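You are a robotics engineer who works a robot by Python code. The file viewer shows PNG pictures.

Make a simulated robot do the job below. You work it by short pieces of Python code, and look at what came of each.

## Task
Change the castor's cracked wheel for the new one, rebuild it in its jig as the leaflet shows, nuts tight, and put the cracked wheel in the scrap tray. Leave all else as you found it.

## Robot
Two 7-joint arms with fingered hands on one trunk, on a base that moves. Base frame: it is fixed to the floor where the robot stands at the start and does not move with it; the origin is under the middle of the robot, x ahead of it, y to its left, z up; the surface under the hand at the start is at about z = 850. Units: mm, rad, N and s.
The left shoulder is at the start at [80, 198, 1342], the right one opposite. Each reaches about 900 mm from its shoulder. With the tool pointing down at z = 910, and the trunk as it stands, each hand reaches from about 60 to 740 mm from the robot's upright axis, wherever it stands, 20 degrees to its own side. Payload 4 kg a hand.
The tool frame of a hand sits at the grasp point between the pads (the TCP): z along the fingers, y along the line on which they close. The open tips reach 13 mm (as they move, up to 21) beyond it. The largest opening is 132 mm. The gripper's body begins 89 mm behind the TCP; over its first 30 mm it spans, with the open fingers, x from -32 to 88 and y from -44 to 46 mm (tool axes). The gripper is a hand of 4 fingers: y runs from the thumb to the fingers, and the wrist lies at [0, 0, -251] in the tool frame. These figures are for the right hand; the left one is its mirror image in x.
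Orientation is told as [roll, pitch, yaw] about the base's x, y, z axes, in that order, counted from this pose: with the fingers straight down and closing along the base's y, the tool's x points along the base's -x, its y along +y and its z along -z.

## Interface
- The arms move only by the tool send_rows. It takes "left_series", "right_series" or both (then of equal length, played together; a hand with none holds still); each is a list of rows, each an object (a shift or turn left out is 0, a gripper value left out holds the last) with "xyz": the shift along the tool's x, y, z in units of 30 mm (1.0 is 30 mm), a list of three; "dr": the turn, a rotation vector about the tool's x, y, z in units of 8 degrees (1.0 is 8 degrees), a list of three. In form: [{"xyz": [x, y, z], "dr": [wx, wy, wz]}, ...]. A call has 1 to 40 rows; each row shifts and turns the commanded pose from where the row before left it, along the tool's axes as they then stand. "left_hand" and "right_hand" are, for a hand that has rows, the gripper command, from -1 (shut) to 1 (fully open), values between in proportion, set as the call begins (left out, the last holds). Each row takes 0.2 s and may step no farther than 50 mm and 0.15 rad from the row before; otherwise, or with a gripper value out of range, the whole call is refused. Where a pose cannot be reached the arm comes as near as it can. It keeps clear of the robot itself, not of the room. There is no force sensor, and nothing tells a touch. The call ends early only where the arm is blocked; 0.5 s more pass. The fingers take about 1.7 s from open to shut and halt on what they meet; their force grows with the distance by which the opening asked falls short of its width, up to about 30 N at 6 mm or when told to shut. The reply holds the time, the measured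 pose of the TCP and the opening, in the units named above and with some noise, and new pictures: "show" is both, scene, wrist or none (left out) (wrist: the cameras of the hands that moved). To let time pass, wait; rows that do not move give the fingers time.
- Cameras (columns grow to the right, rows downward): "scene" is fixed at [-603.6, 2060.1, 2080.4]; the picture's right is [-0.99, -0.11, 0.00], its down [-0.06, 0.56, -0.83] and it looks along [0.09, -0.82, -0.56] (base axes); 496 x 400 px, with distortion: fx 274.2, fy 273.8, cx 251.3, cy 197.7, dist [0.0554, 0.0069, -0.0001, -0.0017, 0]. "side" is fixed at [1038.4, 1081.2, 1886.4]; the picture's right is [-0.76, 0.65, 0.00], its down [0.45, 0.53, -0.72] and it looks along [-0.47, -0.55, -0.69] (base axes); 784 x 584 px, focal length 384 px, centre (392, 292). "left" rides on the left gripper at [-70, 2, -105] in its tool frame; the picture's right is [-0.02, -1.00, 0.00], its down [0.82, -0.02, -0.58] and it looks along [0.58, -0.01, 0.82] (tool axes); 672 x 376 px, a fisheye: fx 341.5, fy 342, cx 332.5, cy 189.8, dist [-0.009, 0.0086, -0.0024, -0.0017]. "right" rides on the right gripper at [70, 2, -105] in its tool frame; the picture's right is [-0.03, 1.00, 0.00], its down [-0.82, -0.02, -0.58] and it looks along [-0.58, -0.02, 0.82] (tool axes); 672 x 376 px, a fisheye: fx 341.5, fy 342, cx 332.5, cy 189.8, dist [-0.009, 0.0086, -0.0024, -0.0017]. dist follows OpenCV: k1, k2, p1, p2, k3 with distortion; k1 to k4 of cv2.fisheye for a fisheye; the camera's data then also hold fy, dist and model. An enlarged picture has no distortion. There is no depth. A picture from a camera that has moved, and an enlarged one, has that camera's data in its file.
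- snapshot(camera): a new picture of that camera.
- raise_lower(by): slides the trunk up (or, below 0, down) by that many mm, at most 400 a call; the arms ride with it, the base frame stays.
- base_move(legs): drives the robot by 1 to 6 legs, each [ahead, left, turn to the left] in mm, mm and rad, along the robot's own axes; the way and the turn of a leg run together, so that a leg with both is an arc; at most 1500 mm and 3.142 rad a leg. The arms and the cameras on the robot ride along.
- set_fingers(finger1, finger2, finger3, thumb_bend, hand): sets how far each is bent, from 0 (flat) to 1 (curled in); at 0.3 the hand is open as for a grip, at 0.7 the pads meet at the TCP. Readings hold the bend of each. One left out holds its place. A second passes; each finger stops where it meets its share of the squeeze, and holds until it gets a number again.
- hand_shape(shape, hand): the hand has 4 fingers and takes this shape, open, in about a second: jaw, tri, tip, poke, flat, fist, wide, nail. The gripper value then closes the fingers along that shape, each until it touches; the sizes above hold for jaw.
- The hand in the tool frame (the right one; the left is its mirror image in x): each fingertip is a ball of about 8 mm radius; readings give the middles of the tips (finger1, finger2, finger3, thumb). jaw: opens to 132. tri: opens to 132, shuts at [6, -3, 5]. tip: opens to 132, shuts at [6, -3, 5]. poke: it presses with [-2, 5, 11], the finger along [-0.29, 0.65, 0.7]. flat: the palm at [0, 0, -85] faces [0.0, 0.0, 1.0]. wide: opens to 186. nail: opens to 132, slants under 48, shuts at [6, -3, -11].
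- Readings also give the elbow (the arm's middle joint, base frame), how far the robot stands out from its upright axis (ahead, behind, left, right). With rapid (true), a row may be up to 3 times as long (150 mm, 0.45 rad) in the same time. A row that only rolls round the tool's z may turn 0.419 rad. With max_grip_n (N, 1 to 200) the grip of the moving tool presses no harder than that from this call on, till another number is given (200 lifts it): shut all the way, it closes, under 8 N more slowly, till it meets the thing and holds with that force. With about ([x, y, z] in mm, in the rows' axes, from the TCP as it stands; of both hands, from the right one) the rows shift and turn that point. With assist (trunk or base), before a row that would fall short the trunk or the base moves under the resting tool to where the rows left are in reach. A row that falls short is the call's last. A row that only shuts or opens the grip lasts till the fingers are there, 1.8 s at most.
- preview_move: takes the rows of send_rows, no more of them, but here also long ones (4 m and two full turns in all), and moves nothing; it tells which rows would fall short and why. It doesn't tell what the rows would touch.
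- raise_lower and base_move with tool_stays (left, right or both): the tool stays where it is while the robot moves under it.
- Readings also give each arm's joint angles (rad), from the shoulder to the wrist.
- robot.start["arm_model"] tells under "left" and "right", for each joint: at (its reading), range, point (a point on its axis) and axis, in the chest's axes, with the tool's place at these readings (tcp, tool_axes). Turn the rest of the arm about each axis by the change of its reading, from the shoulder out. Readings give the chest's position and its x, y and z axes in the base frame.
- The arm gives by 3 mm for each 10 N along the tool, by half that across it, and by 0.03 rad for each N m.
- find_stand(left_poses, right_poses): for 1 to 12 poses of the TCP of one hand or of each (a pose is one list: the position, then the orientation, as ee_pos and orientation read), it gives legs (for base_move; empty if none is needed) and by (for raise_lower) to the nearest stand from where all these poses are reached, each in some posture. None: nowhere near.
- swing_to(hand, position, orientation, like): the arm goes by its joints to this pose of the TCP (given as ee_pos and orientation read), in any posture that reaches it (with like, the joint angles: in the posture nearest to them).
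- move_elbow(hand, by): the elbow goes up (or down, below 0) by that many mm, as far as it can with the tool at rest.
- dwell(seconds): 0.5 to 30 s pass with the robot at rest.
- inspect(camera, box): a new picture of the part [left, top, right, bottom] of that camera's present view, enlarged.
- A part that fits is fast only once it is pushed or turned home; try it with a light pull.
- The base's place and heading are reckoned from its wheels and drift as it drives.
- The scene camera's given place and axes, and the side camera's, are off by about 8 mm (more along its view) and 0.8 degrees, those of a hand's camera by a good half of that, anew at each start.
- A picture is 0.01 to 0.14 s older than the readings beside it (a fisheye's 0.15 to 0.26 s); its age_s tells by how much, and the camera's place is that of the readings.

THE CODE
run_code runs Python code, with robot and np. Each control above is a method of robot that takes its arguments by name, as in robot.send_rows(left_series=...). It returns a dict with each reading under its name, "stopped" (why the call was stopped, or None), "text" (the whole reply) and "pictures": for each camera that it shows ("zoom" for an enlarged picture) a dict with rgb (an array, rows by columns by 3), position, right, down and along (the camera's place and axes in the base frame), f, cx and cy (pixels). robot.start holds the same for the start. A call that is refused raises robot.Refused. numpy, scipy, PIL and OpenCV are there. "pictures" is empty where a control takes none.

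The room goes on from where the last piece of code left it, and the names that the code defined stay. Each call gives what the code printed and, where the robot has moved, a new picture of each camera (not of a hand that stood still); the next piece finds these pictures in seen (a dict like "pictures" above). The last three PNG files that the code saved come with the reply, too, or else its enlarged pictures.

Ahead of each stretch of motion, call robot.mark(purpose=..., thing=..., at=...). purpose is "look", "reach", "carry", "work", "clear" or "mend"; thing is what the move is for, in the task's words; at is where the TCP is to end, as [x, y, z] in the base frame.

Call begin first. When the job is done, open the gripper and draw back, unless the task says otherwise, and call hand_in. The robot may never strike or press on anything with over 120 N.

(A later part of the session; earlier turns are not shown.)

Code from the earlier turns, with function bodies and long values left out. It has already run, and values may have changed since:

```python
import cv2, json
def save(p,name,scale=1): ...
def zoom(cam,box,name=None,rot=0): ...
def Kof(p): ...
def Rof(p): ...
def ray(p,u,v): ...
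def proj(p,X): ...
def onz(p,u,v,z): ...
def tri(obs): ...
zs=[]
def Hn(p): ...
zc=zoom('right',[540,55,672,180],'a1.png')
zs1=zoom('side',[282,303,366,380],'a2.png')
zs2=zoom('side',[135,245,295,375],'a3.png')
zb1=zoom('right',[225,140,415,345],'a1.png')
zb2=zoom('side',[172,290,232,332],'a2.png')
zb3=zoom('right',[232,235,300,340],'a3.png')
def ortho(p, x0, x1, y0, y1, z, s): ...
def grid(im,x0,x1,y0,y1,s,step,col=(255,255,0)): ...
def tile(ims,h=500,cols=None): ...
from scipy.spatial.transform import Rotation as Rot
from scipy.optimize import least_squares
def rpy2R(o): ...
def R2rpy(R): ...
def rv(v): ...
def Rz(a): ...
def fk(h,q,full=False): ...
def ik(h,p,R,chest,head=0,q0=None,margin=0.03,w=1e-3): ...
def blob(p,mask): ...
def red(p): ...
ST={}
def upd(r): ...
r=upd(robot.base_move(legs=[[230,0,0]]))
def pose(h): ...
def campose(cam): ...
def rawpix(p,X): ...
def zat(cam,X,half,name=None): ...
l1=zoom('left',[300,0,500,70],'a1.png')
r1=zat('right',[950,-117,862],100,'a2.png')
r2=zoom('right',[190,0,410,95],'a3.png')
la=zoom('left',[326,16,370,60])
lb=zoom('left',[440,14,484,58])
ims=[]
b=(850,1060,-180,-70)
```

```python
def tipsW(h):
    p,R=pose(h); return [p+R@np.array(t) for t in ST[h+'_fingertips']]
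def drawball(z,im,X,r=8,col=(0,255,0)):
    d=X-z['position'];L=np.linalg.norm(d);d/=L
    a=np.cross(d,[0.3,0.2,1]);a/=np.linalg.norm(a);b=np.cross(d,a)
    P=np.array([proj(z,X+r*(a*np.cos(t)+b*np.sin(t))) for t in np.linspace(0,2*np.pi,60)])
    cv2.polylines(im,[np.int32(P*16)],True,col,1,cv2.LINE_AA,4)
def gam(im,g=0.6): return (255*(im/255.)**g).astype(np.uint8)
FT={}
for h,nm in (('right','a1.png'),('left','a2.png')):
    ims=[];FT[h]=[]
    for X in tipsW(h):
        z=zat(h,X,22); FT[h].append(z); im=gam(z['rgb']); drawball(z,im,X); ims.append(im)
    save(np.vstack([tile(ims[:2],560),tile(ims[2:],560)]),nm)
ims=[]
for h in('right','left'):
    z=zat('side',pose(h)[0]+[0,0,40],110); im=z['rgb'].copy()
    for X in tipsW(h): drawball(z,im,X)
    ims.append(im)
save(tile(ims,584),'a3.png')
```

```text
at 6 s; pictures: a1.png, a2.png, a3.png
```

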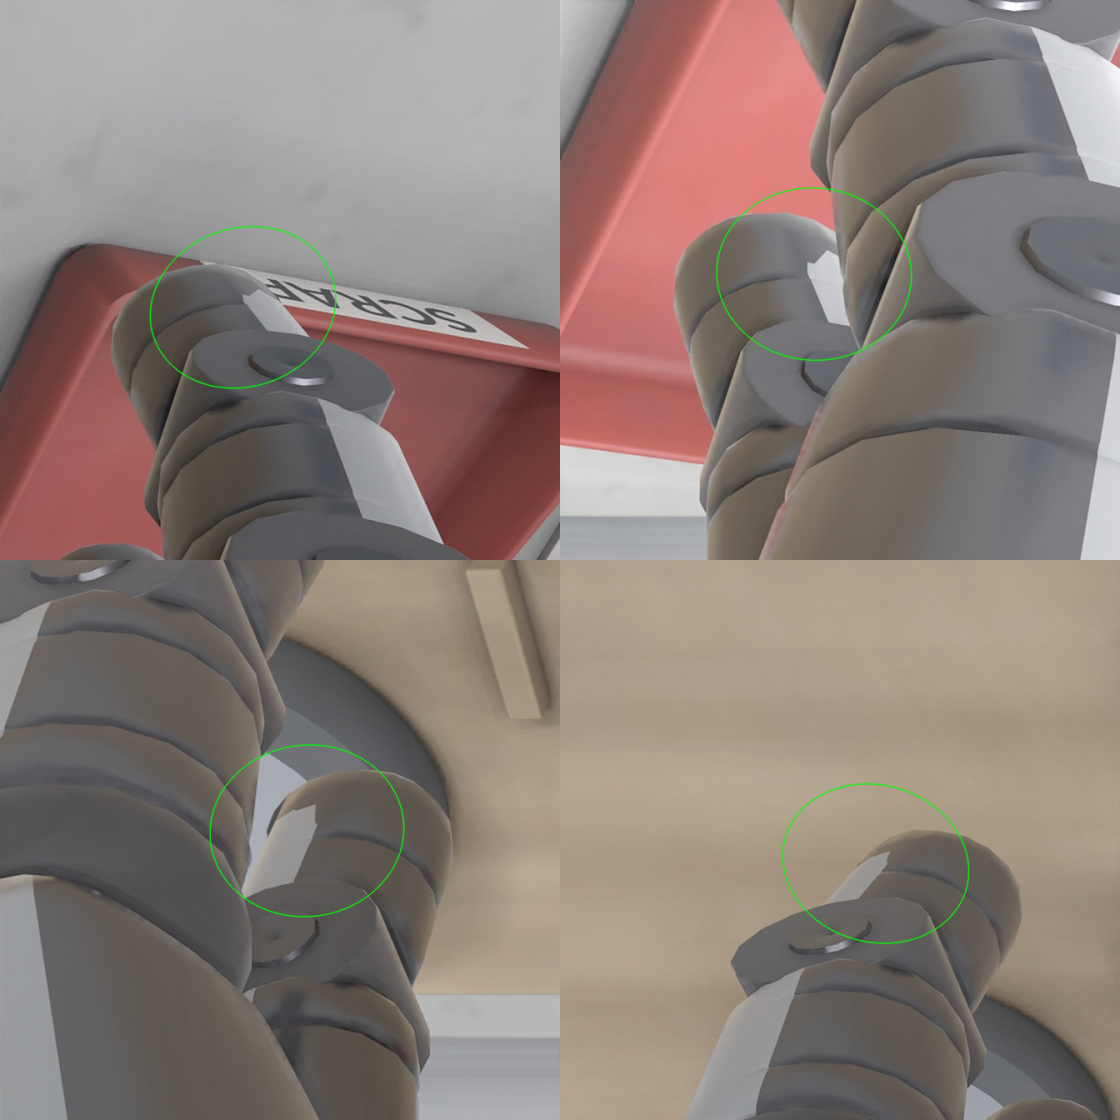

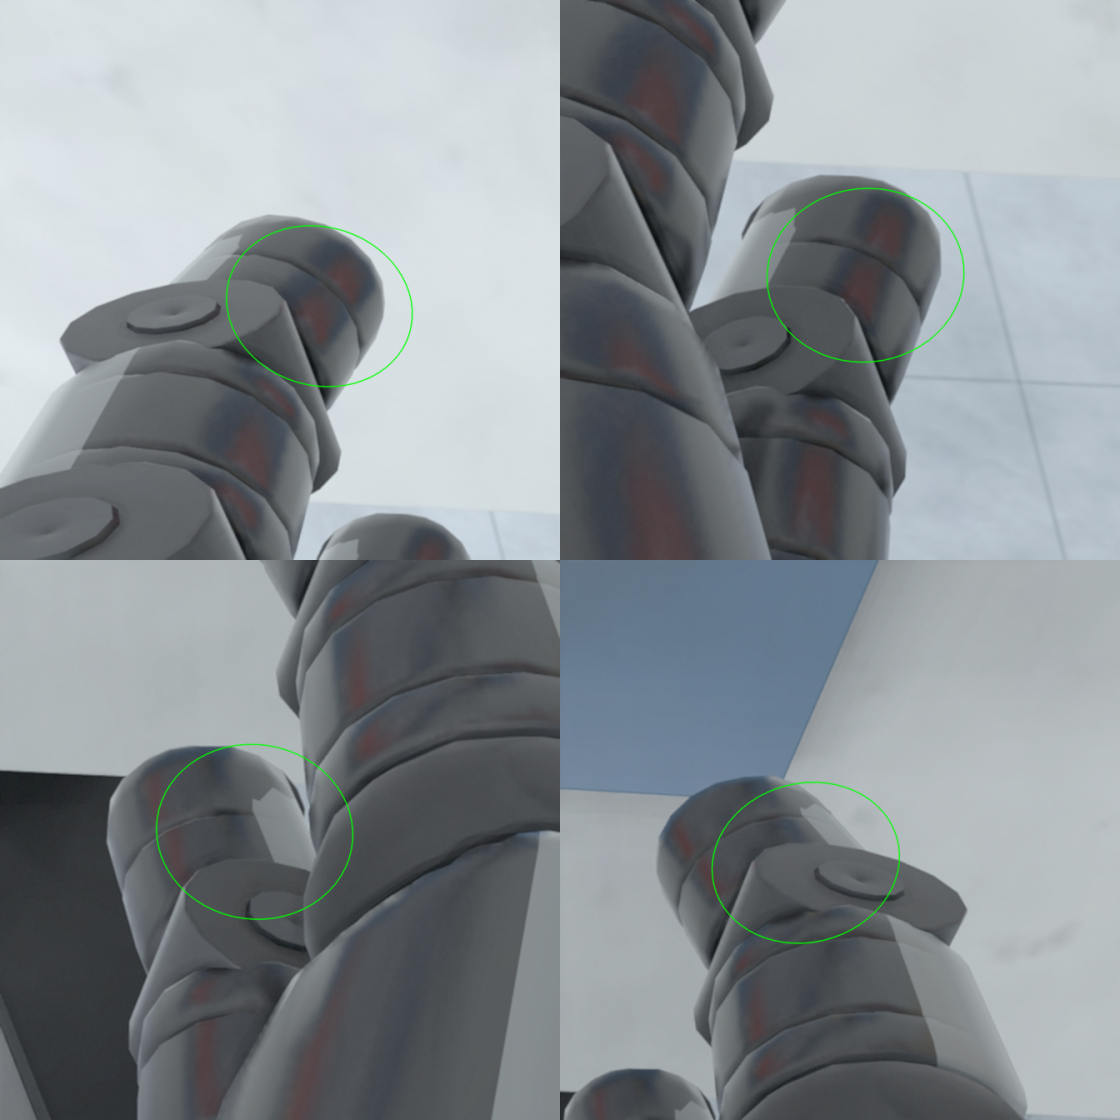

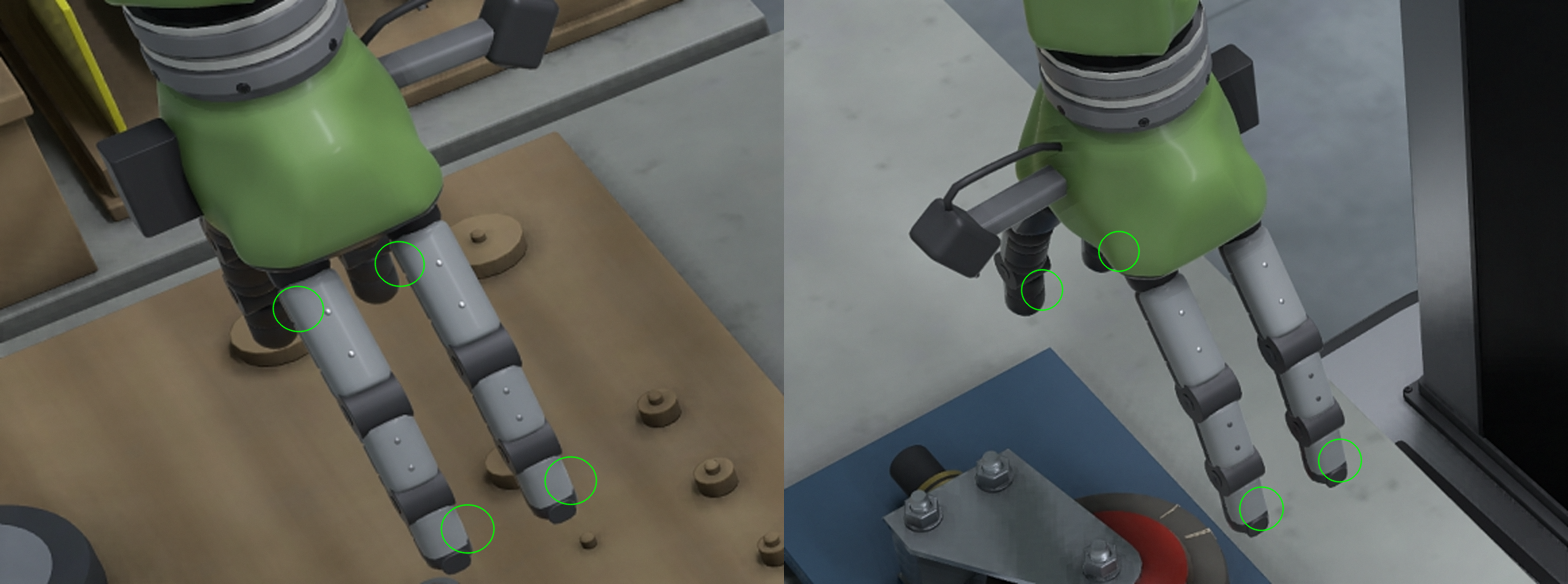

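```python
from scipy.ndimage import map_coordinates, gaussian_filter
SIL={'right':[[(112,345),(116,322),(128,303),(150,285),(175,271),(200,264),(225,267)],
 [(675,290),(677,265),(688,243),(710,225),(735,216),(765,213),(795,217),(820,228)],
 [(453,860),(449,825),(438,798),(415,781),(385,771),(350,771),(320,777),(292,791)],
 [(1021,915),(1017,888),(1003,865),(980,846),(955,833),(925,830),(898,835)]],
 'left':[[(384,305),(380,278),(366,254),(343,234),(315,221),(280,215),(252,219)],
 [(941,260),(938,230),(925,206),(900,188),(870,177),(835,175),(800,180),(772,194)],
 [(108,835),(110,805),(122,780),(148,759),(180,748),(215,745),(250,752),(275,767)],
 [(657,865),(661,838),(675,816),(698,796),(725,781),(755,775),(785,779)]]}
def refine(z,pts,c,rng=7):
    g=gaussian_filter(gam(z['rgb']).astype(float),(1,1,0));out=[]
    for p in pts:
        n=(p-c)/np.linalg.norm(p-c);s=np.arange(-rng,rng,0.25);P=p+s[:,None]*n
        v=np.array([map_coordinates(g[...,k],[P[:,1],P[:,0]],order=1) for k in range(3)])
        d=np.linalg.norm(np.gradient(v,axis=1),axis=0);out.append(P[np.argmax(d)])
    return np.array(out)
def camray(z,u,v):
    d=np.linalg.solve(Kof(z),[u,v,1.]);return d/np.linalg.norm(d)
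NOM={'right':(np.array([70,2,-105.]),np.array([[-.0252,.9997,-.0005],[-.8160,-.0206,-.5777],[-.5775,-.0142,.8162]])),
     'left':(np.array([-70,2,-105.]),np.array([[-.0252,-.9997,.0005],[.8150,-.0206,-.5790],[.5788,-.0142,.8153]]))}
for h in NOM:
    U,_,Vt=np.linalg.svd(NOM[h][1]);NOM[h]=(NOM[h][0],U@Vt)
FR={}
for h in('right','left'):
    sx=1 if h=='right' else -1
    T=np.array([[18*sx,74,5],[-18*sx,74,5],[-18*sx,-74,5],[18*sx,-74,5.]])
    rays=[]
    for i in range(4):
        P=(np.array(SIL[h][i],float)-[560*(i%2),560*(i//2)])*1.2
        c=P.mean(0)+[0,90]; Q=refine(FT[h][i],P,c)
        rays+= [(i,camray(FT[h][i],*q)) for q in Q]
    FR[h]=rays
    for fixr in (True,False):
        def f(x):
            c=NOM[h][0]+x[:3];R=rv(x[3:6])@NOM[h][1]
            e=[np.linalg.norm(np.cross(T[i]-c,R.T@d))-(8 if fixr else x[6]) for i,d in rays]
            return np.r_[np.array(e)/0.3,x[:3]/5,x[3:6]/0.006,(x[6]-8)/2]
        s=least_squares(f,np.r_[np.zeros(6),8]);print(h,s.x[:3].round(2),np.degrees(s.x[3:6]).round(2),s.x[6].round(2),(s.fun[:-7]*.3).round(1))
```

```text
right [ 5.11  1.83 -7.03] [-0.37  0.35 -0.2 ] 8.0 [-0.2  0.1  0.1  0.1  0.   0.4  0.4  0.3  0.4  0.1 -0.2 -0.5 -0.5 -0.2
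  0.1  0.4  0.5  0.2  0.1 -0.2 -0.5 -0.1  0.1 -0.1 -0.1  0.  -0.   0.
  0.2  0.4]
right [ 5.39  1.85 -5.99] [-0.29  0.36 -0.2 ] 8.54 [-0.3  0.1  0.2  0.2  0.1  0.4  0.3  0.   0.3  0.2 -0.1 -0.3 -0.4 -0.3
 -0.2  0.   0.4  0.3  0.2 -0.1 -0.4 -0.2 -0.2 -0.4 -0.2  0.1  0.1  0.1
  0.2  0.2]
left [-0.51 -4.   -2.79] [-0.54 -0.08  0.11] 8.0 [-0.   0.1  0.1  0.1  0.   0.2  0.3  0.2  0.3  0.  -0.2 -0.4 -0.5 -0.1
  0.2  0.2  0.1  0.4 -0.2 -0.4 -0.4  0.1 -0.2 -0.2  0.1  0.1  0.1  0.1
  0.2  0.4]
left [-0.72 -4.   -2.08] [-0.49 -0.08  0.11] 8.39 [-0.2  0.1  0.2  0.2  0.1  0.2  0.2  0.   0.2  0.1 -0.1 -0.2 -0.4 -0.2
  0.  -0.1  0.1  0.4 -0.1 -0.3 -0.3 -0.  -0.4 -0.3  0.1  0.1  0.2  0.2
  0.2  0.3]
at 6 s; pictures: none, as the robot has not moved
```

```python
CMD={h:list(pose(h)) for h in('left','right')}
LOG=[]
def Ry(yaw_deg,lean=0,roll=0): return rpy2R([roll,-lean,np.radians(yaw_deg)])
def yawof(R): return np.degrees(R2rpy(R)[2])
def seg(p0,R0_,p1,R1,step=40,astep=0.13,n=None,ease=True,rotvec=None):
    p0=np.array(p0,float);p1=np.array(p1,float)
    w=Rot.from_matrix(R1@R0_.T).as_rotvec() if rotvec is None else np.array(rotvec)
    L=np.linalg.norm(p1-p0);A=np.linalg.norm(w)
    m=max(L/step,A/astep)
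    if n is None: n=max(1,int(np.ceil(m+(1 if ease and m>2 else 0))))
    wts=np.ones(n)
    if ease and n>=m+1 and n>2: wts[0]=wts[-1]=0.5
    s=np.cumsum(wts)/wts.sum()
    return [(p0+(p1-p0)*t,rv(w*t)@R0_) for t in s]
def spline(h,wps,step=40,astep=0.13,n=None,start=None):
    # flowing path through waypoints [(p,R),...] from the commanded pose
    from scipy.interpolate import PchipInterpolator
    p0,Rs=CMD[h] if start is None else start
    P=[np.array(p0,float)]+[np.array(w[0],float) for w in wps]
    Rr=[Rs]+[w[1] for w in wps]
    O=np.unwrap(np.array([R2rpy(R) for R in Rr]),axis=0)
    Q=np.hstack([np.array(P),O])
    d=np.maximum(np.linalg.norm(np.diff(Q[:,:3],axis=0),axis=1)/step,np.linalg.norm(np.diff(Q[:,3:],axis=0),axis=1)/astep)+1e-3
    t=np.r_[0,np.cumsum(d)];F=PchipInterpolator(t,Q)
    tt=np.linspace(0,t[-1],400);QQ=F(tt)
    dd=np.maximum(np.linalg.norm(np.diff(QQ[:,:3],axis=0),axis=1)/step,np.linalg.norm(np.diff(QQ[:,3:],axis=0),axis=1)/astep)
    ss=np.r_[0,np.cumsum(dd)];m=ss[-1]
    if n is None: n=max(1,int(np.ceil(m+(1 if m>2 else 0))))
    wts=np.ones(n)
    if n>=m+1 and n>2: wts[0]=wts[-1]=0.5
    s=np.cumsum(wts)/wts.sum()*m
    out=F(np.interp(s,ss,tt))
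    return [(q[:3],rpy2R(q[3:])) for q in out]
def torows(h,path):
    p,R=CMD[h];rows=[]
    for p1,R1 in path:
        rows.append({'xyz':(R.T@(p1-p)/30).tolist(),'dr':(Rot.from_matrix(R.T@R1).as_rotvec()/np.radians(8)).tolist()});p,R=p1,R1
    return rows
def gv(w): return float(np.clip(w/66-1,-1,1))
def status(h):
    p,R=pose(h);pc,Rc=CMD[h]
    return f"{h[0]} meas {p.round(1)} rpy {np.degrees(R2rpy(R)).round(2)} err {(p-pc).round(1)} rot {np.degrees(Rot.from_matrix(R@Rc.T).as_rotvec()).round(2)} w {ST[h+'_grip_width']} q {ST[h+'_joint angles']}"
def run(left=None,right=None,lg=None,rg=None,quiet=False,**kw):
    paths={h:list(p) for h,p in(('left',left),('right',right)) if p}
    n=max(len(p) for p in paths.values())
    for h in paths: paths[h]+=[paths[h][-1]]*(n-len(paths[h]))
    a={h+'_series':torows(h,p) for h,p in paths.items()}
    if lg is not None:a['left_hand']=lg
    if rg is not None:a['right_hand']=rg
    r=upd(robot.send_rows(**a,**kw))
    for h,p in paths.items(): CMD[h]=[np.array(p[-1][0],float),p[-1][1]]
    LOG.append(r['text'])
    extra=[l for l in r['text'].split('\n') if l.split(':')[0] not in ST]
    if r['stopped'] or extra: print('!!',r['stopped'],extra)
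    if r['stopped'] and 'now the measured' in r['text']:
        for h in paths: CMD[h]=list(pose(h))
    if not quiet:
        for h in paths: print(ST['time_s'],status(h))
    return r
def hold(h,n=1): return [(CMD[h][0].copy(),CMD[h][1])]*n
def preview(left=None,right=None):
    paths={h:list(p) for h,p in(('left',left),('right',right)) if p}
    n=max(len(p) for p in paths.values())
    for h in paths: paths[h]+=[paths[h][-1]]*(n-len(paths[h]))
    print(robot.preview_move(**{h+'_series':torows(h,p) for h,p in paths.items()})['text'])
def chest(): return np.array(ST['chest position'],float)
for dz in (0,-50):
  for h,p,yaw in [('right',[908,-115,862],0),('right',[570,265,905],30),('right',[640,220,905],80),('right',[680,145,905],90),('left',[610,440,980],110),('left',[669,337,910],0),('left',[756,-60,865],0),('left',[811,-60,865],0)]:
    q,e=ik(h,p,Ry(yaw),chest()+[0,0,dz],q0=ST[h+'_joint angles']);print(dz,h,p,yaw,round(e,1),q.round(2))
pr=spline('right',[([908,-114,915],Ry(0))])
preview(right=pr+seg(*pr[-1],[908,-114,862],Ry(0)))
pl=spline('left',[([640,470,985],Ry(100))]); preview(left=pl)
```

```text
0 right [908, -115, 862] 0 6.1 [-0.13  1.21 -0.21  0.33  2.68  1.57  1.24]
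0 right [570, 265, 905] 30 0.0 [-1.04  0.46  0.44  0.91  2.31  2.29  1.26]
0 right [640, 220, 905] 80 0.0 [-0.89  0.43  0.56  0.78  2.35  2.22  0.27]
0 right [680, 145, 905] 90 0.0 [-0.73  0.27  0.72  0.82  2.32  2.28 -0.09]
0 left [610, 440, 980] 110 133.0 [ 0.9  -0.74  1.63  0.87  0.77 -1.91  2.97]
0 left [669, 337, 910] 0 0.0 [ 0.36 -0.36  1.22  1.02  0.91 -2.4   2.12]
0 left [756, -60, 865] 0 0.0 [-0.52  0.32  0.76  0.55  0.66 -1.99  2.74]
0 left [811, -60, 865] 0 0.0 [-0.47  0.66  0.43  0.43  0.59 -1.85  2.63]
-50 right [908, -115, 862] 0 0.0 [-0.13  1.03  0.05  0.45  2.55  1.86  1.11]
-50 right [570, 265, 905] 30 0.0 [-1.04  0.46  0.56  0.91  2.16  2.49  1.11]
-50 right [640, 220, 905] 80 0.0 [-0.89  0.41  0.73  0.73  2.25  2.38  0.16]
-50 right [680, 145, 905] 90 0.0 [-0.73  0.24  0.92  0.72  2.22  2.41 -0.19]
-50 left [610, 440, 980] 110 156.0 [ 0.93 -0.83  1.63  1.09  0.81 -1.98  2.97]
-50 left [669, 337, 910] 0 0.0 [ 0.36 -0.37  1.36  0.99  1.07 -2.61  2.28]
-50 left [756, -60, 865] 0 0.0 [-0.52  0.29  0.89  0.56  0.76 -2.16  2.84]
-50 left [811, -60, 865] 0 0.0 [-0.47  0.61  0.59  0.46  0.68 -2.03  2.72]
right hand would fall short: row 8 (row 8: the arm is stretched; short by 14.0 mm and 0.0 rad; the last pose is in reach with the trunk moved by -50.0 mm; with assist the robot looks for a place from which the rows are in reach)
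right fingertips at the last pose, as now bent (base frame): [[889.0, -40.0, 858.0], [925.0, -40.0, 858.0], [925.0, -188.0, 858.0], [889.0, -188.0, 858.0]]
left hand would fall short: row 10, 11, 12, 13, 14 (row 10: joint 3, 7 at its end (1 is at the shoulder); short by 6.0 mm and 0.105 rad; another posture of the arm reaches the last pose; with assist the robot looks for a place from which the rows are in reach)
left fingertips at the last pose, as now bent (base frame): [[563.0, 474.0, 981.0], [569.0, 439.0, 981.0], [715.0, 464.0, 981.0], [709.0, 500.0, 981.0]]
at 6 s; pictures: scene, side
```

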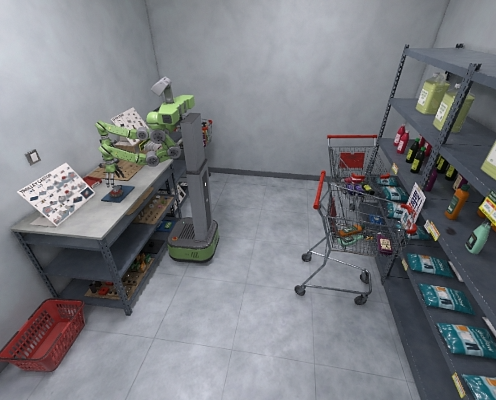

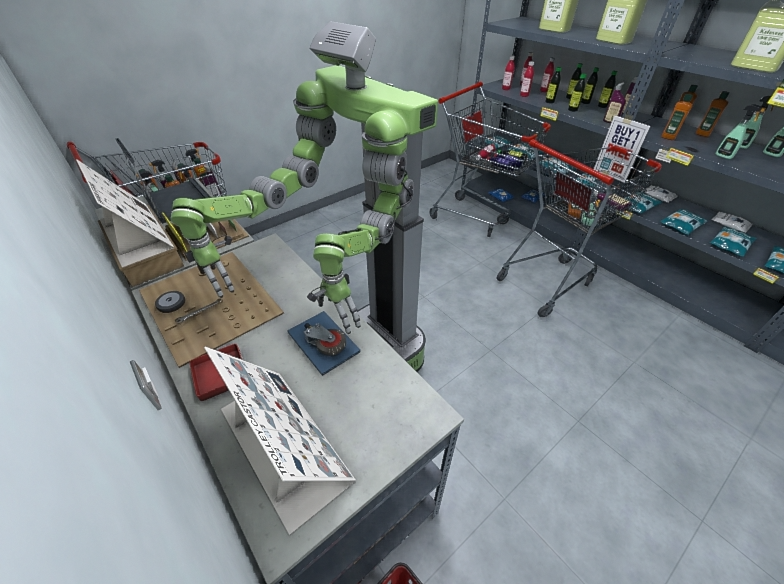

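```python
from scipy.interpolate import PchipInterpolator
# commanded poses as [x,y,z,roll,pitch,yaw] with angles in degrees, yaw unwrapped
def v2R(v): return rpy2R(np.radians(v[3:6]))
CV={h:np.r_[pose(h)[0],np.degrees(ST[h+'_orientation'])] for h in('left','right')}
def V(x,y=None,z=None,yaw=0,pitch=0,roll=0):
    if y is None: return np.r_[np.array(x,float),roll,pitch,yaw]
    return np.array([x,y,z,roll,pitch,yaw],float)
def path(h,wps,step=40,astep=7.5,n=None,start=None,ease=True):
    Q=np.array([CV[h] if start is None else start]+list(wps),float)
    def dist(Q): return np.maximum(np.linalg.norm(np.diff(Q[:,:3],axis=0),axis=1)/step,np.linalg.norm(np.diff(Q[:,3:],axis=0),axis=1)/astep)
    t=np.r_[0,np.cumsum(dist(Q)+1e-3)];F=PchipInterpolator(t,Q)
    tt=np.linspace(0,t[-1],400);ss=np.r_[0,np.cumsum(dist(F(tt))+1e-9)];m=ss[-1]
    if n is None: n=max(1,int(np.ceil(m-1e-4+(1 if m>2 and ease else 0))))
    w=np.ones(n)
    if ease and n>=m+1-1e-3 and n>2: w[0]=w[-1]=0.5
    return list(F(np.interp(np.cumsum(w)/w.sum()*m,ss,tt)))
def torows(h,pth):
    p,R=CV[h][:3],v2R(CV[h]);rows=[]
    for v in pth:
        p1,R1=v[:3],v2R(v)
        rows.append({'xyz':(R.T@(p1-p)/30).round(6).tolist(),'dr':(Rot.from_matrix(R.T@R1).as_rotvec()/np.radians(8)).round(6).tolist()});p,R=p1,R1
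    return rows
def measV(h):
    v=np.r_[pose(h)[0],np.degrees(ST[h+'_orientation'])];v[5]+=360*np.round((CV[h][5]-v[5])/360);return v
np.set_printoptions(suppress=True,linewidth=200)
def camV(h):
    p=campose(h);c,Rc=NOM[h];R=Rof(p).T@Rc;U,_,Vt=np.linalg.svd(R);R=U@Vt
    v=np.r_[p['position']-R@c,np.degrees(R2rpy(R))];v[5]+=360*np.round((CV[h][5]-v[5])/360);return v
def status(h):
    return f"{h[0]} cmd {CV[h].round(1)} err {(measV(h)-CV[h]).round(2)} camerr {(camV(h)-CV[h]).round(2)} w {ST[h+'_grip_width']} q {ST[h+'_joint angles']} chestz {ST['chest position'][2]}"
def prep(left,right):
    paths={h:list(p) for h,p in(('left',left),('right',right)) if p is not None and len(p)}
    n=max(len(p) for p in paths.values())
    for h in paths: paths[h]+=[paths[h][-1]]*(n-len(paths[h]))
    return paths,{h+'_series':torows(h,p) for h,p in paths.items()}
def run(left=None,right=None,lg=None,rg=None,quiet=False,**kw):
    paths,a=prep(left,right)
    if lg is not None:a['left_hand']=lg
    if rg is not None:a['right_hand']=rg
    r=upd(robot.send_rows(**a,**kw))
    for h,p in paths.items(): CV[h]=np.array(p[-1],float)
    LOG.append(r['text'])
    extra=[l for l in r['text'].split('\n') if l.split(':')[0] not in ST]
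    if r['stopped'] or extra: print('!!',r['stopped'],extra)
    if 'now the measured' in r['text']:
        for h in paths: CV[h]=measV(h)
    if not quiet:
        for h in paths: print(ST['time_s'],status(h))
    return r
def hold(h,n=1): return [CV[h].copy()]*n
def preview(left=None,right=None): print(robot.preview_move(**prep(left,right)[1])['text'])
robot.mark(purpose='reach',thing='the spanner',at=[908,-114,905])
r=upd(robot.raise_lower(by=-50)); print(r['text'])
for h in CV: CV[h][2]-=50
for h in CV: print(status(h))
pl=path('left',[V(620,430,985,-70),V(600,520,990,-248)],astep=8.2)
pr=path('right',[V(908,-114,905,0)],n=12)
print(len(pl)); preview(left=pl,right=pr)
```

```text
time_s: 7.6
left_ee_pos: [628.1, 351.8, 960.7]
left_orientation: [-0.001, 0.0, -0.002]
left_grip_width: 132.0
left_shape: jaw
left_bend: [0.3, 0.3, 0.3, 0.3]
left_fingertips: [[-17.9, 73.7, 5.6], [18.1, 74.2, 4.6], [17.6, -73.7, 5.7], [-18.2, -74.7, 5.1]]
left_joint angles: [0.438, -0.595, 1.662, 0.976, 1.23, -2.791, 2.361]
left_elbow: [363.2, 226.2, 1107.4]
right_ee_pos: [861.7, -10.9, 994.1]
right_orientation: [-0.002, 0.001, -0.003]
right_grip_width: 132.0
right_shape: jaw
right_bend: [0.3, 0.3, 0.3, 0.3]
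right_fingertips: [[18.2, 73.5, 4.9], [-17.8, 74.0, 4.7], [-18.5, -73.9, 5.2], [18.6, -74.4, 4.8]]
right_joint angles: [-0.321, 0.791, 0.534, 0.621, 2.129, 2.534, 0.881]
right_elbow: [574.9, -104.3, 1167.5]
trunk travel left (down, up): [-701.0, 139.0]
robot x, y, heading: [216.2, -0.5, -0.001]
stands out: [701.0, 275.0, 434.0, 283.0]
chest position: [223.3, 2.6, 1291.9]
chest axes: [[1.0, -0.0021, -0.0022], [0.0021, 1.0, -0.0008], [0.0022, 0.0008, 1.0]]
l cmd [629.  351.4 958.5  -0.1   0.   -0.1] err [-0.9  0.4  2.2  0.   0.   0. ] camerr [ 1.24 -0.16 -1.53 -0.01 -0.02 -0.01] w 132.0 q [0.438, -0.595, 1.662, 0.976, 1.23, -2.791, 2.361] chestz 1291.9
r cmd [861.7 -11.2 993.3  -0.1   0.1  -0.2] err [0.  0.3 0.8 0.  0.  0. ] camerr [ 1.02 -0.72  0.82  0.02  0.09  0.05] w 132.0 q [-0.321, 0.791, 0.534, 0.621, 2.129, 2.534, 0.881] chestz 1291.9
32
left hand would fall short: row 6 (row 6: joint 3, 6 at its end (1 is at the shoulder); short by 10.0 mm and 0.14 rad; another posture of the arm reaches the last pose; with assist the robot looks for a place from which the rows are in reach)
left fingertips at the last pose, as now bent (base frame): [[524.0, 508.0, 986.0], [538.0, 474.0, 986.0], [675.0, 530.0, 986.0], [661.0, 563.0, 986.0]]
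right fingertips at the last pose, as now bent (base frame): [[888.0, -40.0, 902.0], [924.0, -40.0, 902.0], [925.0, -188.0, 901.0], [889.0, -188.0, 901.0]]
at 8 s; pictures: scene, right, left, side
```

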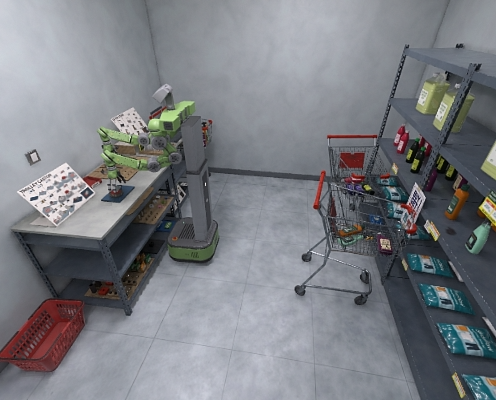

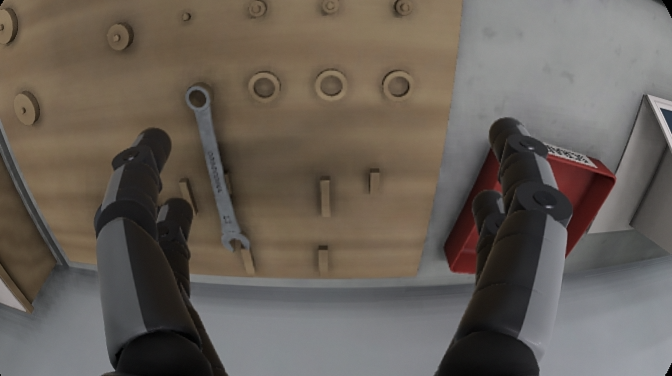

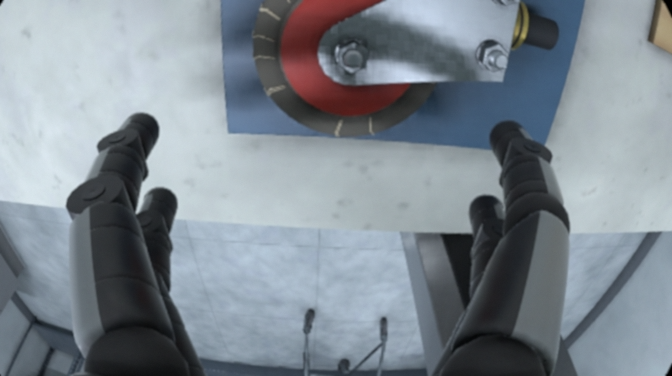

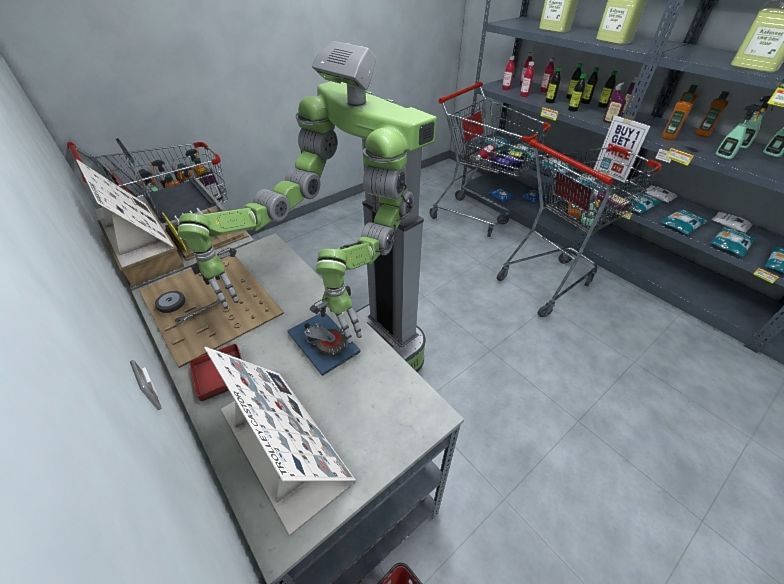

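```python
def tag(z,cam):
    z['cam']=cam
    if cam in CV: z['cv']=CV[cam].copy(); z['mv']=measV(cam); z['camv']=camV(cam)
    return z
def zb(cam,box,name=None): return tag(zoom(cam,box,name),cam)
_zat=zat
def zat(cam,X,half,name=None): return tag(_zat(cam,X,half,name),cam)
l2=zb('left',[320,0,540,90]); r3=zb('right',[170,0,420,115]); r4=zb('right',[170,75,280,265])
pl=path('left',[V(640,430,960,-70),V(620,530,962,-248)],astep=8.2)
pr=path('right',[V(908,-114,905,0)],n=12)
a=robot.preview_move(**prep(pl,pr)[1])['text']; print(a)
if 'fall short' not in a:
    run(left=pl,right=pr,rg=gv(30))
    r5=zat('right',[950,-115,860],105,'a1.png')
    l3=zat('left',[690,300,905],70,'a2.png')
    print(ST['right_fingertips'])
save(tile([l2,r3,r4],600),'a3.png')
```

```text
every row is in reach
left fingertips at the last pose, as now bent (base frame): [[544.0, 518.0, 958.0], [557.0, 484.0, 958.0], [695.0, 540.0, 958.0], [681.0, 573.0, 958.0]]
right fingertips at the last pose, as now bent (base frame): [[888.0, -40.0, 902.0], [924.0, -40.0, 902.0], [925.0, -188.0, 901.0], [889.0, -188.0, 901.0]]
15.2 l cmd [ 620.  530.  962.    0.    0. -248.] err [-0.8  -1.2   1.3   0.06  0.06 -0.33] camerr [ 0.84 -1.48 -0.    0.12  0.   -0.29] w 132.0 q [0.808, 0.0, 1.229, 0.838, 1.319, -2.883, -2.253] chestz 1293.1
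15.2 r cmd [ 908. -114.  905.    0.   -0.    0.] err [-1.2   1.    1.   -0.11  0.06 -0.17] camerr [-2.   -0.97  0.71 -0.1   0.16 -0.15] w 28.9 q [-0.136, 0.925, 0.19, 0.602, 2.409, 2.128, 0.974] chestz 1293.1
[[17.7, 22.9, 5.1], [-18.4, 23.6, 4.6], [-18.1, -22.6, 4.5], [17.6, -22.9, 6.1]]
at 15 s; pictures: scene, right, left, side, a1.png, a2.png, a3.png
```

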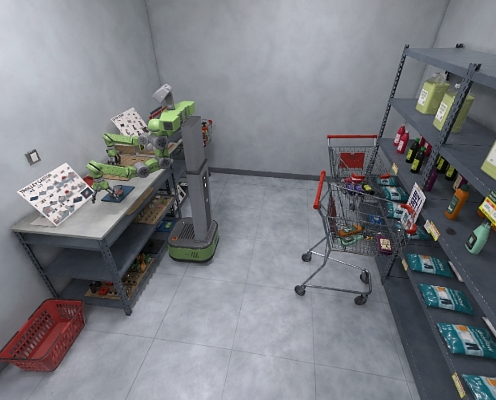

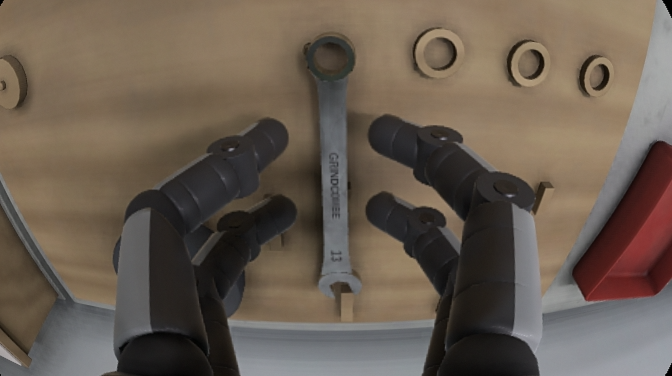

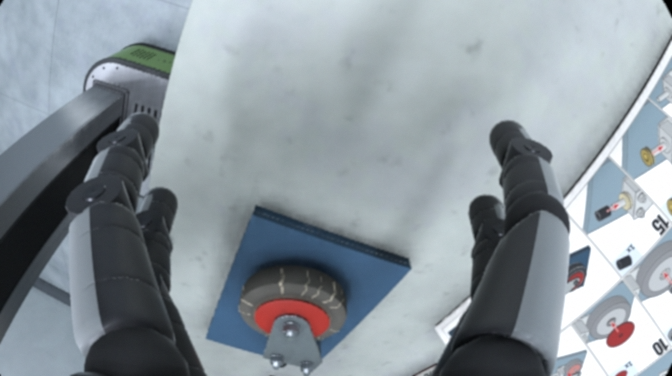

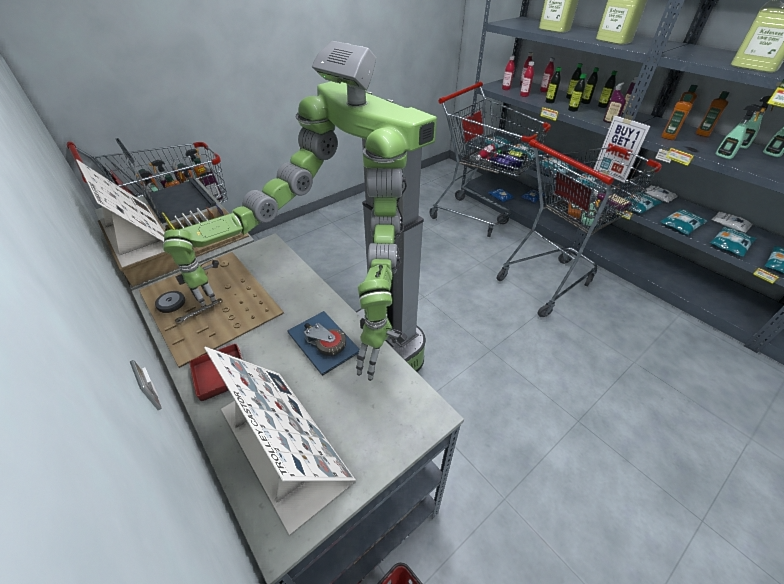

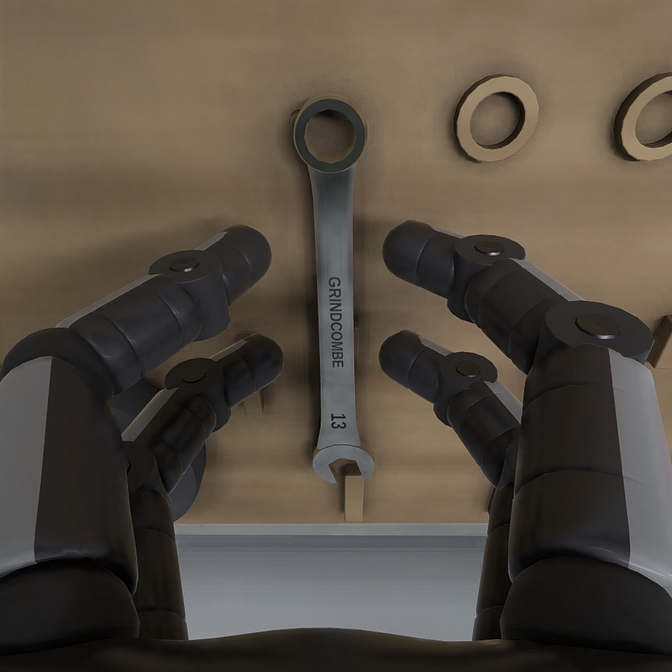

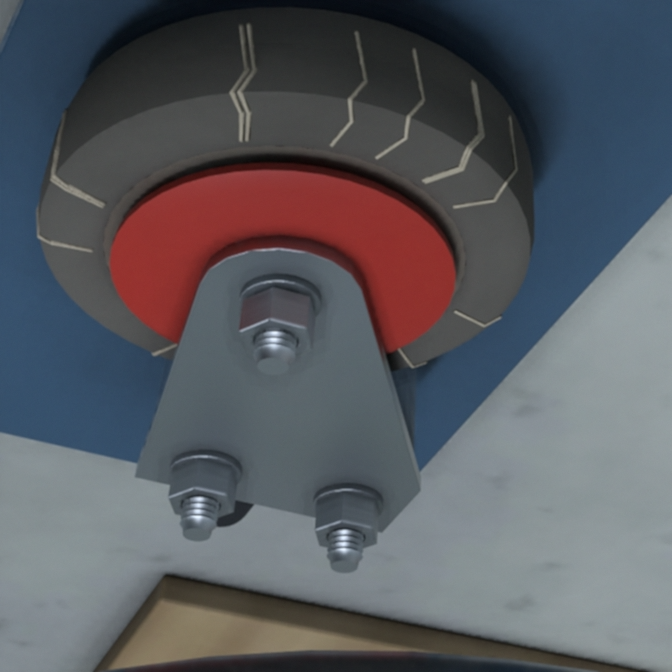

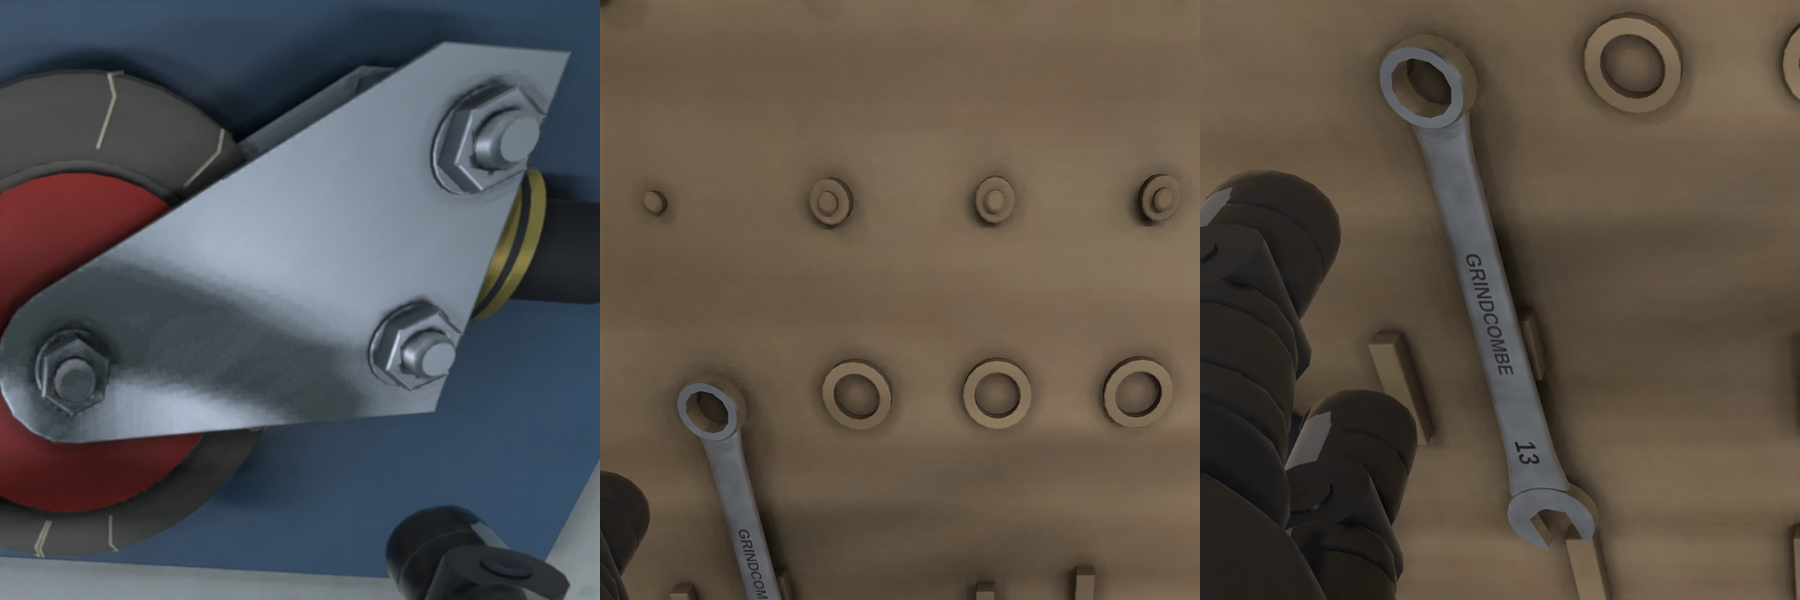

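```python
zf=zb('right',[240,100,420,250])
im=gam(zf['rgb'])
for X in tipsW('right'): drawball(zf,im,X)
save(im,'a1.png')
def viewpose(z):
    # best estimate of the tool pose for a view
    cam=z['cam'];c,Rc=NOM[cam];R=Rof(z).T@Rc;U,_,Vt=np.linalg.svd(R);R=U@Vt;ps=[z['position']-R@c]
    if 'mv' in z: ps+=[z['mv'][:3],z['cv'][:3]]
    elif 'pose' in z: ps+=[z['pose'][0]]
    return np.mean(ps,axis=0),R
for z in (zc,zb1,zb3): z['cam']='right'; z['pose']=(np.array(robot.start['right_ee_pos']),None)
for z in (zs1,zs2,zb2): z['cam']='side'
S=1.12
def sc(d,s): return {k:(v[0]*s,v[1]*s) for k,v in d.items()}
OBS=[ # view, station, points
(zc,'r0',dict(A=(478,399),B=(278,422),C=(222,500),pl1=(240,376),pl2=(155,511),j1=(50,180),j2=(655,184),j3=(366,521))),
(zs1,'side',dict(A=(440,245),B=(335,162),C=(268,199),pl1=(353,155),pl2=(238,218),j1=(392,60),j2=(668,356),j3=(380,539))),
(zb1,'r0',dict(p1=(537,104),p2=(388,104),p3=(238,104),p4=(74,104),p5=(525,230),p6=(388,230),p7=(251,231),br1=(513,334),br2=(389,334),br3=(265,334))),
(zs2,'side',dict(p1=(625,286),p2=(597,253),p3=(571,221),p4=(543,186),p5=(562,318),p6=(535,284),p7=(510,251),br1=(491,358),br2=(465,322),br3=(440,287))),
(zb3,'r0',dict(t13=(360,453),G=(318,271),E=(345,373),ring=(283,125),tipA=(376,550),tipB=(433,543))),
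(zb2,'side',dict(t13=(199,354),G=(455,236),E=(318,298),ring=(618,150),tipA=(38,428),tipB=(72,451))),
(r1,'r1',dict(t13=(423,455),G=(382,279),E=(407,380),ring=(343,126),tipA=(436,544),tipB=(474,537))),
(r2,'r1',dict(p5=(619,210),p6=(437,212),p7=(257,214),br1=(596,428),br2=(440,429),br3=(285,429))),
(r3,'r2',sc(dict(p7=(228,202),p6=(395,201),p5=(562,198),br3=(256,396),br2=(397,395),br1=(538,393)),S)),
(r4,'r2',sc(dict(ring=(222,87),t13=(326,453),G=(273,260),E=(305,371),tipA=(348,549),tipB=(389,539)),S)),
(r5,'r3',dict(ring=(330,134),G=(335,283),E=(337,363),t13=(338,421),br3=(496,120),tipA=(334,484),tipB=(369,478))),
(l1,'l1',dict(A=(147,386),B=(516,362),C=(580,139),pl1=(524,423),pl2=(635,53),pl3=(511,43))),
(l2,'l2',sc(dict(A=(73,381),B=(437,360),C=(521,140),pl1=(435,411),pl2=(572,53),pl3=(445,42)),S)),
(l3,'l3',dict(A=(273,364),B=(196,533),C=(343,565),pl1=(136,477),pl3=(421,487))),
]
FOBS={h:[(np.array([[18,74,5],[-18,74,5],[-18,-74,5],[18,-74,5.]])[i]*[1 if h=='right' else -1,1,1],d) for i,d in FR[h]] for h in FR}
def BA(fsig=0.8,verbose=True,extra=None):
    names=sorted({k for _,_,d in OBS for k in d}); sts=sorted({s for _,s,_ in OBS if s!='side'})
    sp={}
    for z,s,_ in OBS:
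        if s!='side' and s not in sp: sp[s]=viewpose(z)
    X0=[]
    for k in names:
        o=[(z,*d[k]) for z,_,d in OBS if k in d]; X0.append(tri(o)[0] if len(o)>1 else onz(*o[0],880))
    ni={k:i for i,k in enumerate(names)};si={k:i for i,k in enumerate(sts)}
    data=[(z['cam'],s,[ni[k] for k in d],np.array([camray(z,*d[k]) for k in d]),z) for z,s,d in OBS]
    o1=21;o2=o1+6*len(sts)
    def f(x,split=False):
        HE={'right':(NOM['right'][0]+x[0:3],rv(x[3:6])@NOM['right'][1]),'left':(NOM['left'][0]+x[6:9],rv(x[9:12])@NOM['left'][1])}
        P=x[o2:].reshape(-1,3);E=[]
        for cam,s,idx,D,z in data:
            if cam=='side': c=z['position']+x[12:15];Rc=rv(x[15:18])@Rof(z);sg=0.0005
            else:
                p,R=sp[s];e=x[o1+6*si[s]:o1+6*si[s]+6];p=p+e[:3];R=rv(e[3:])@R
                if s=='r0': p=Rz(x[20])@p+[x[18],x[19],0];R=Rz(x[20])@R
                c=p+R@HE[cam][0];Rc=HE[cam][1]@R.T;sg=1.5/z['f']
            d=(P[idx]-c)@Rc.T;d/=np.linalg.norm(d,axis=1)[:,None]
            E.append(((d-D)/sg).ravel())
        F=[np.array([np.linalg.norm(np.cross(T-HE[h][0],HE[h][1].T@d))-8 for T,d in FOBS[h]])/(fsig*3) for h in FOBS]
        pri=[x[0:3]/4,x[3:6]/.006,x[6:9]/4,x[9:12]/.006,x[12:15]/10,x[15:18]/.012,x[18:20]/3,[x[20]/.004],(x[o1:o2].reshape(-1,6)/[.7,.7,.7,.0015,.0015,.0015]).ravel()]
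        if extra: pri.append(extra({k:P[i] for k,i in ni.items()}))
        if split: return E,HE,P
        return np.concatenate(E+F+pri)
    s=least_squares(f,np.r_[np.zeros(o2),np.ravel(X0)],loss='soft_l1',x_scale='jac')
    x=s.x;E,HE,P=f(x,True);cov=np.linalg.pinv(s.jac.T@s.jac);sd=np.sqrt(np.diag(cov))
    if verbose:
        print('cost',s.cost,[round(float(np.abs(e).max()),1) for e in E])
        print('R',x[:3].round(2),np.degrees(x[3:6]).round(2),sd[:3].round(2));print('L',x[6:9].round(2),np.degrees(x[9:12]).round(2),sd[6:9].round(2));print('S',x[12:15].round(1),np.degrees(x[15:18]).round(2),'base',x[18:21].round(4))
        for k in sts: e=x[o1+6*si[k]:o1+6*si[k]+6];print(k,e[:3].round(1),np.degrees(e[3:]).round(2))
        for k,i in ni.items(): print(k,P[i].round(1),sd[o2+3*i:o2+3*i+3].round(1))
    return HE,{k:P[i] for k,i in ni.items()},x[12:18]
HE,PT,SIDE=BA()
```

```text
cost 25.837085830697642 [0.7, 1.5, 1.0, 1.5, 0.7, 0.9, 1.0, 0.8, 0.3, 0.9, 1.0, 0.6, 0.9, 1.0]
R [ 6.63  1.42 -6.12] [ 0.34  0.12 -0.1 ] [0.98 0.98 1.05]
L [-1.54 -4.46 -2.16] [-0.14  0.04  0.28] [0.89 1.08 1.03]
S [1.5 2.8 1.7] [-0.05 -0.28 -0.48] base [-0.1755  2.3131  0.0001]
l1 [-0.2 -0.1  0.4] [-0.01 -0.01  0.  ]
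l2 [ 0.6 -0.2 -0.3] [0.02 0.   0.05]
l3 [-0.2  0.  -0.2] [ 0.    0.01 -0.03]
r0 [-0.   0.1  0.3] [ 0.01 -0.02 -0.02]
r1 [-0.2 -0.2  0.2] [-0.02 -0.    0.03]
r2 [ 0.4  0.  -0. ] [ 0.   -0.01 -0.01]
r3 [-0.3  0.3 -0.4] [ 0.    0.02 -0.  ]
A [666.5 339.5 919.3] [0.7 0.8 1.1]
B [672.7 270.  919.4] [0.9 0.9 1.2]
C [706.7 268.5 919.1] [0.9 1.  1.3]
E [ 952.  -111.8  870.9] [1.4 1.  1.7]
G [ 914. -112.  871.] [1.3 1.  1.7]
br1 [865.9  38.9 863.1] [1.  0.8 1.5]
br2 [864.9 -11.2 862.9] [1.1 0.9 1.7]
br3 [863.9 -61.5 862.5] [1.1 0.9 1.7]
j1 [596.1 186.3 865.2] [1.1 1.2 1.5]
j2 [604.5 416.3 865.5] [1.4 1.5 1.9]
j3 [753.  412.9 865. ] [1.4 1.6 1.9]
p1 [750.9  41.2 868.9] [1.1 1.  1.5]
p2 [749.9  -8.6 868.7] [1.1 1.  1.6]
p3 [748.5 -58.7 868.5] [1.1 1.  1.8]
p4 [ 746.8 -113.4  869.3] [1.3 1.2 2. ]
p5 [805.9  40.1 868.5] [0.9 0.8 1.4]
p6 [805.   -9.9 868. ] [1.  0.9 1.5]
p7 [803.9 -60.  868. ] [1.  0.9 1.7]
pl1 [659.6 259.6 905.8] [0.9 1.  1.2]
pl2 [719.1 257.8 906.2] [1.  1.  1.3]
pl3 [720.2 278.9 904.5] [1.  1.  1.4]
ring [ 864.6 -111.9  872.4] [1.2 1.  1.6]
t13 [ 984.6 -112.7  870.7] [1.5 1.1 1.8]
tipA [1028.1 -115.   870.4] [1.6 1.2 1.8]
tipB [1023.5  -99.2  871.3] [1.6 1.1 1.8]
at 15 s; pictures: a1.png
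```

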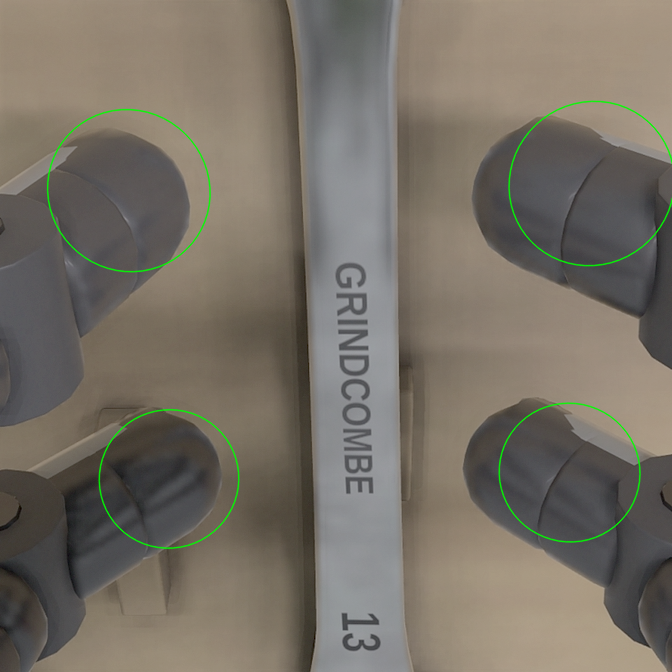

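```python
S2={(18,-23,5):([(110,130),(140,135),(165,152),(183,178),(189,205),(186,228)],(118,205)),
(18,23,5):([(530,119),(503,133),(483,158),(473,190),(476,220),(492,246)],(548,195)),
(-18,-23,5):([(160,410),(190,420),(210,440),(221,470),(217,495)],(158,475)),
(-18,23,5):([(520,399),(490,412),(470,438),(463,468),(470,495)],(528,465))}
for T,(P,c) in S2.items():
    Q=refine(zf,np.array(P,float),np.array(c,float),5)
    FOBS['right']+=[(np.array(T,float),camray(zf,*q)) for q in Q]
HE,PT,SIDE=BA(verbose=False); print(HE['right'][0],HE['left'][0]); print({k:PT[k].round(1) for k in ('G','E','t13','ring','br3','A','pl1','j1')})
print(np.round([np.linalg.norm(np.cross(T-HE['right'][0],HE['right'][1].T@d))-8 for T,d in FOBS['right']],1))
def fix(z,v=None):
    # copy of a view with the calibrated camera pose
    z=dict(z);cam=z['cam']
    if cam=='side': z['position']=z['position']+SIDE[:3];Rc=rv(SIDE[3:])@Rof(z)
    else:
        p,R=viewpose(z) if v is None else (v[:3],v2R(v))
        z['position']=p+R@HE[cam][0];Rc=HE[cam][1]@R.T
    z['right'],z['down'],z['along']=Rc;return z
def toolview(z):
    z=dict(z);z['position']=HE[z['cam']][0];z['right'],z['down'],z['along']=HE[z['cam']][1];return z
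b=(840,1050,-170,-55)
zsp=zb('right',[290,20,390,310])
save(np.hstack([grid(ortho(fix(z),*b,871,4),*b,4,10) for z in (zsp,r4,zb2)]),'a1.png')
```

```text
[  76.57058705    3.30923071 -111.04664599] [ -71.54069952   -2.46759537 -107.16137042]
{'G': array([ 914.1, -112.1,  870.9]), 'E': array([ 952.1, -111.9,  870.7]), 't13': array([ 984.6, -112.7,  870.6]), 'ring': array([ 864.6, -112. ,  872.3]), 'br3': array([864. , -61.6, 862.4]), 'A': array([666.6, 339.5, 919.3]), 'pl1': array([659.6, 259.6, 905.7]), 'j1': array([596.1, 186.2, 865.1])}
[-0.1  0.3  0.3  0.4  0.3  0.7  0.7  0.   0.2 -0.1 -0.3 -0.5 -0.5 -0.1  0.2  0.6  0.5  0.2 -0.1 -0.4 -0.8 -0.4 -0.1  0.   0.   0.1 -0.  -0.   0.1  0.2  0.5  0.   0.1  0.   0.1 -0.   0.3 -0.   0.
 -0.  -0.2 -0.2 -0.  -0.4 -0.2  0.2  0.1 -0.1 -0.5 -0.3 -0.1  0. ]
at 15 s; pictures: a1.png
```

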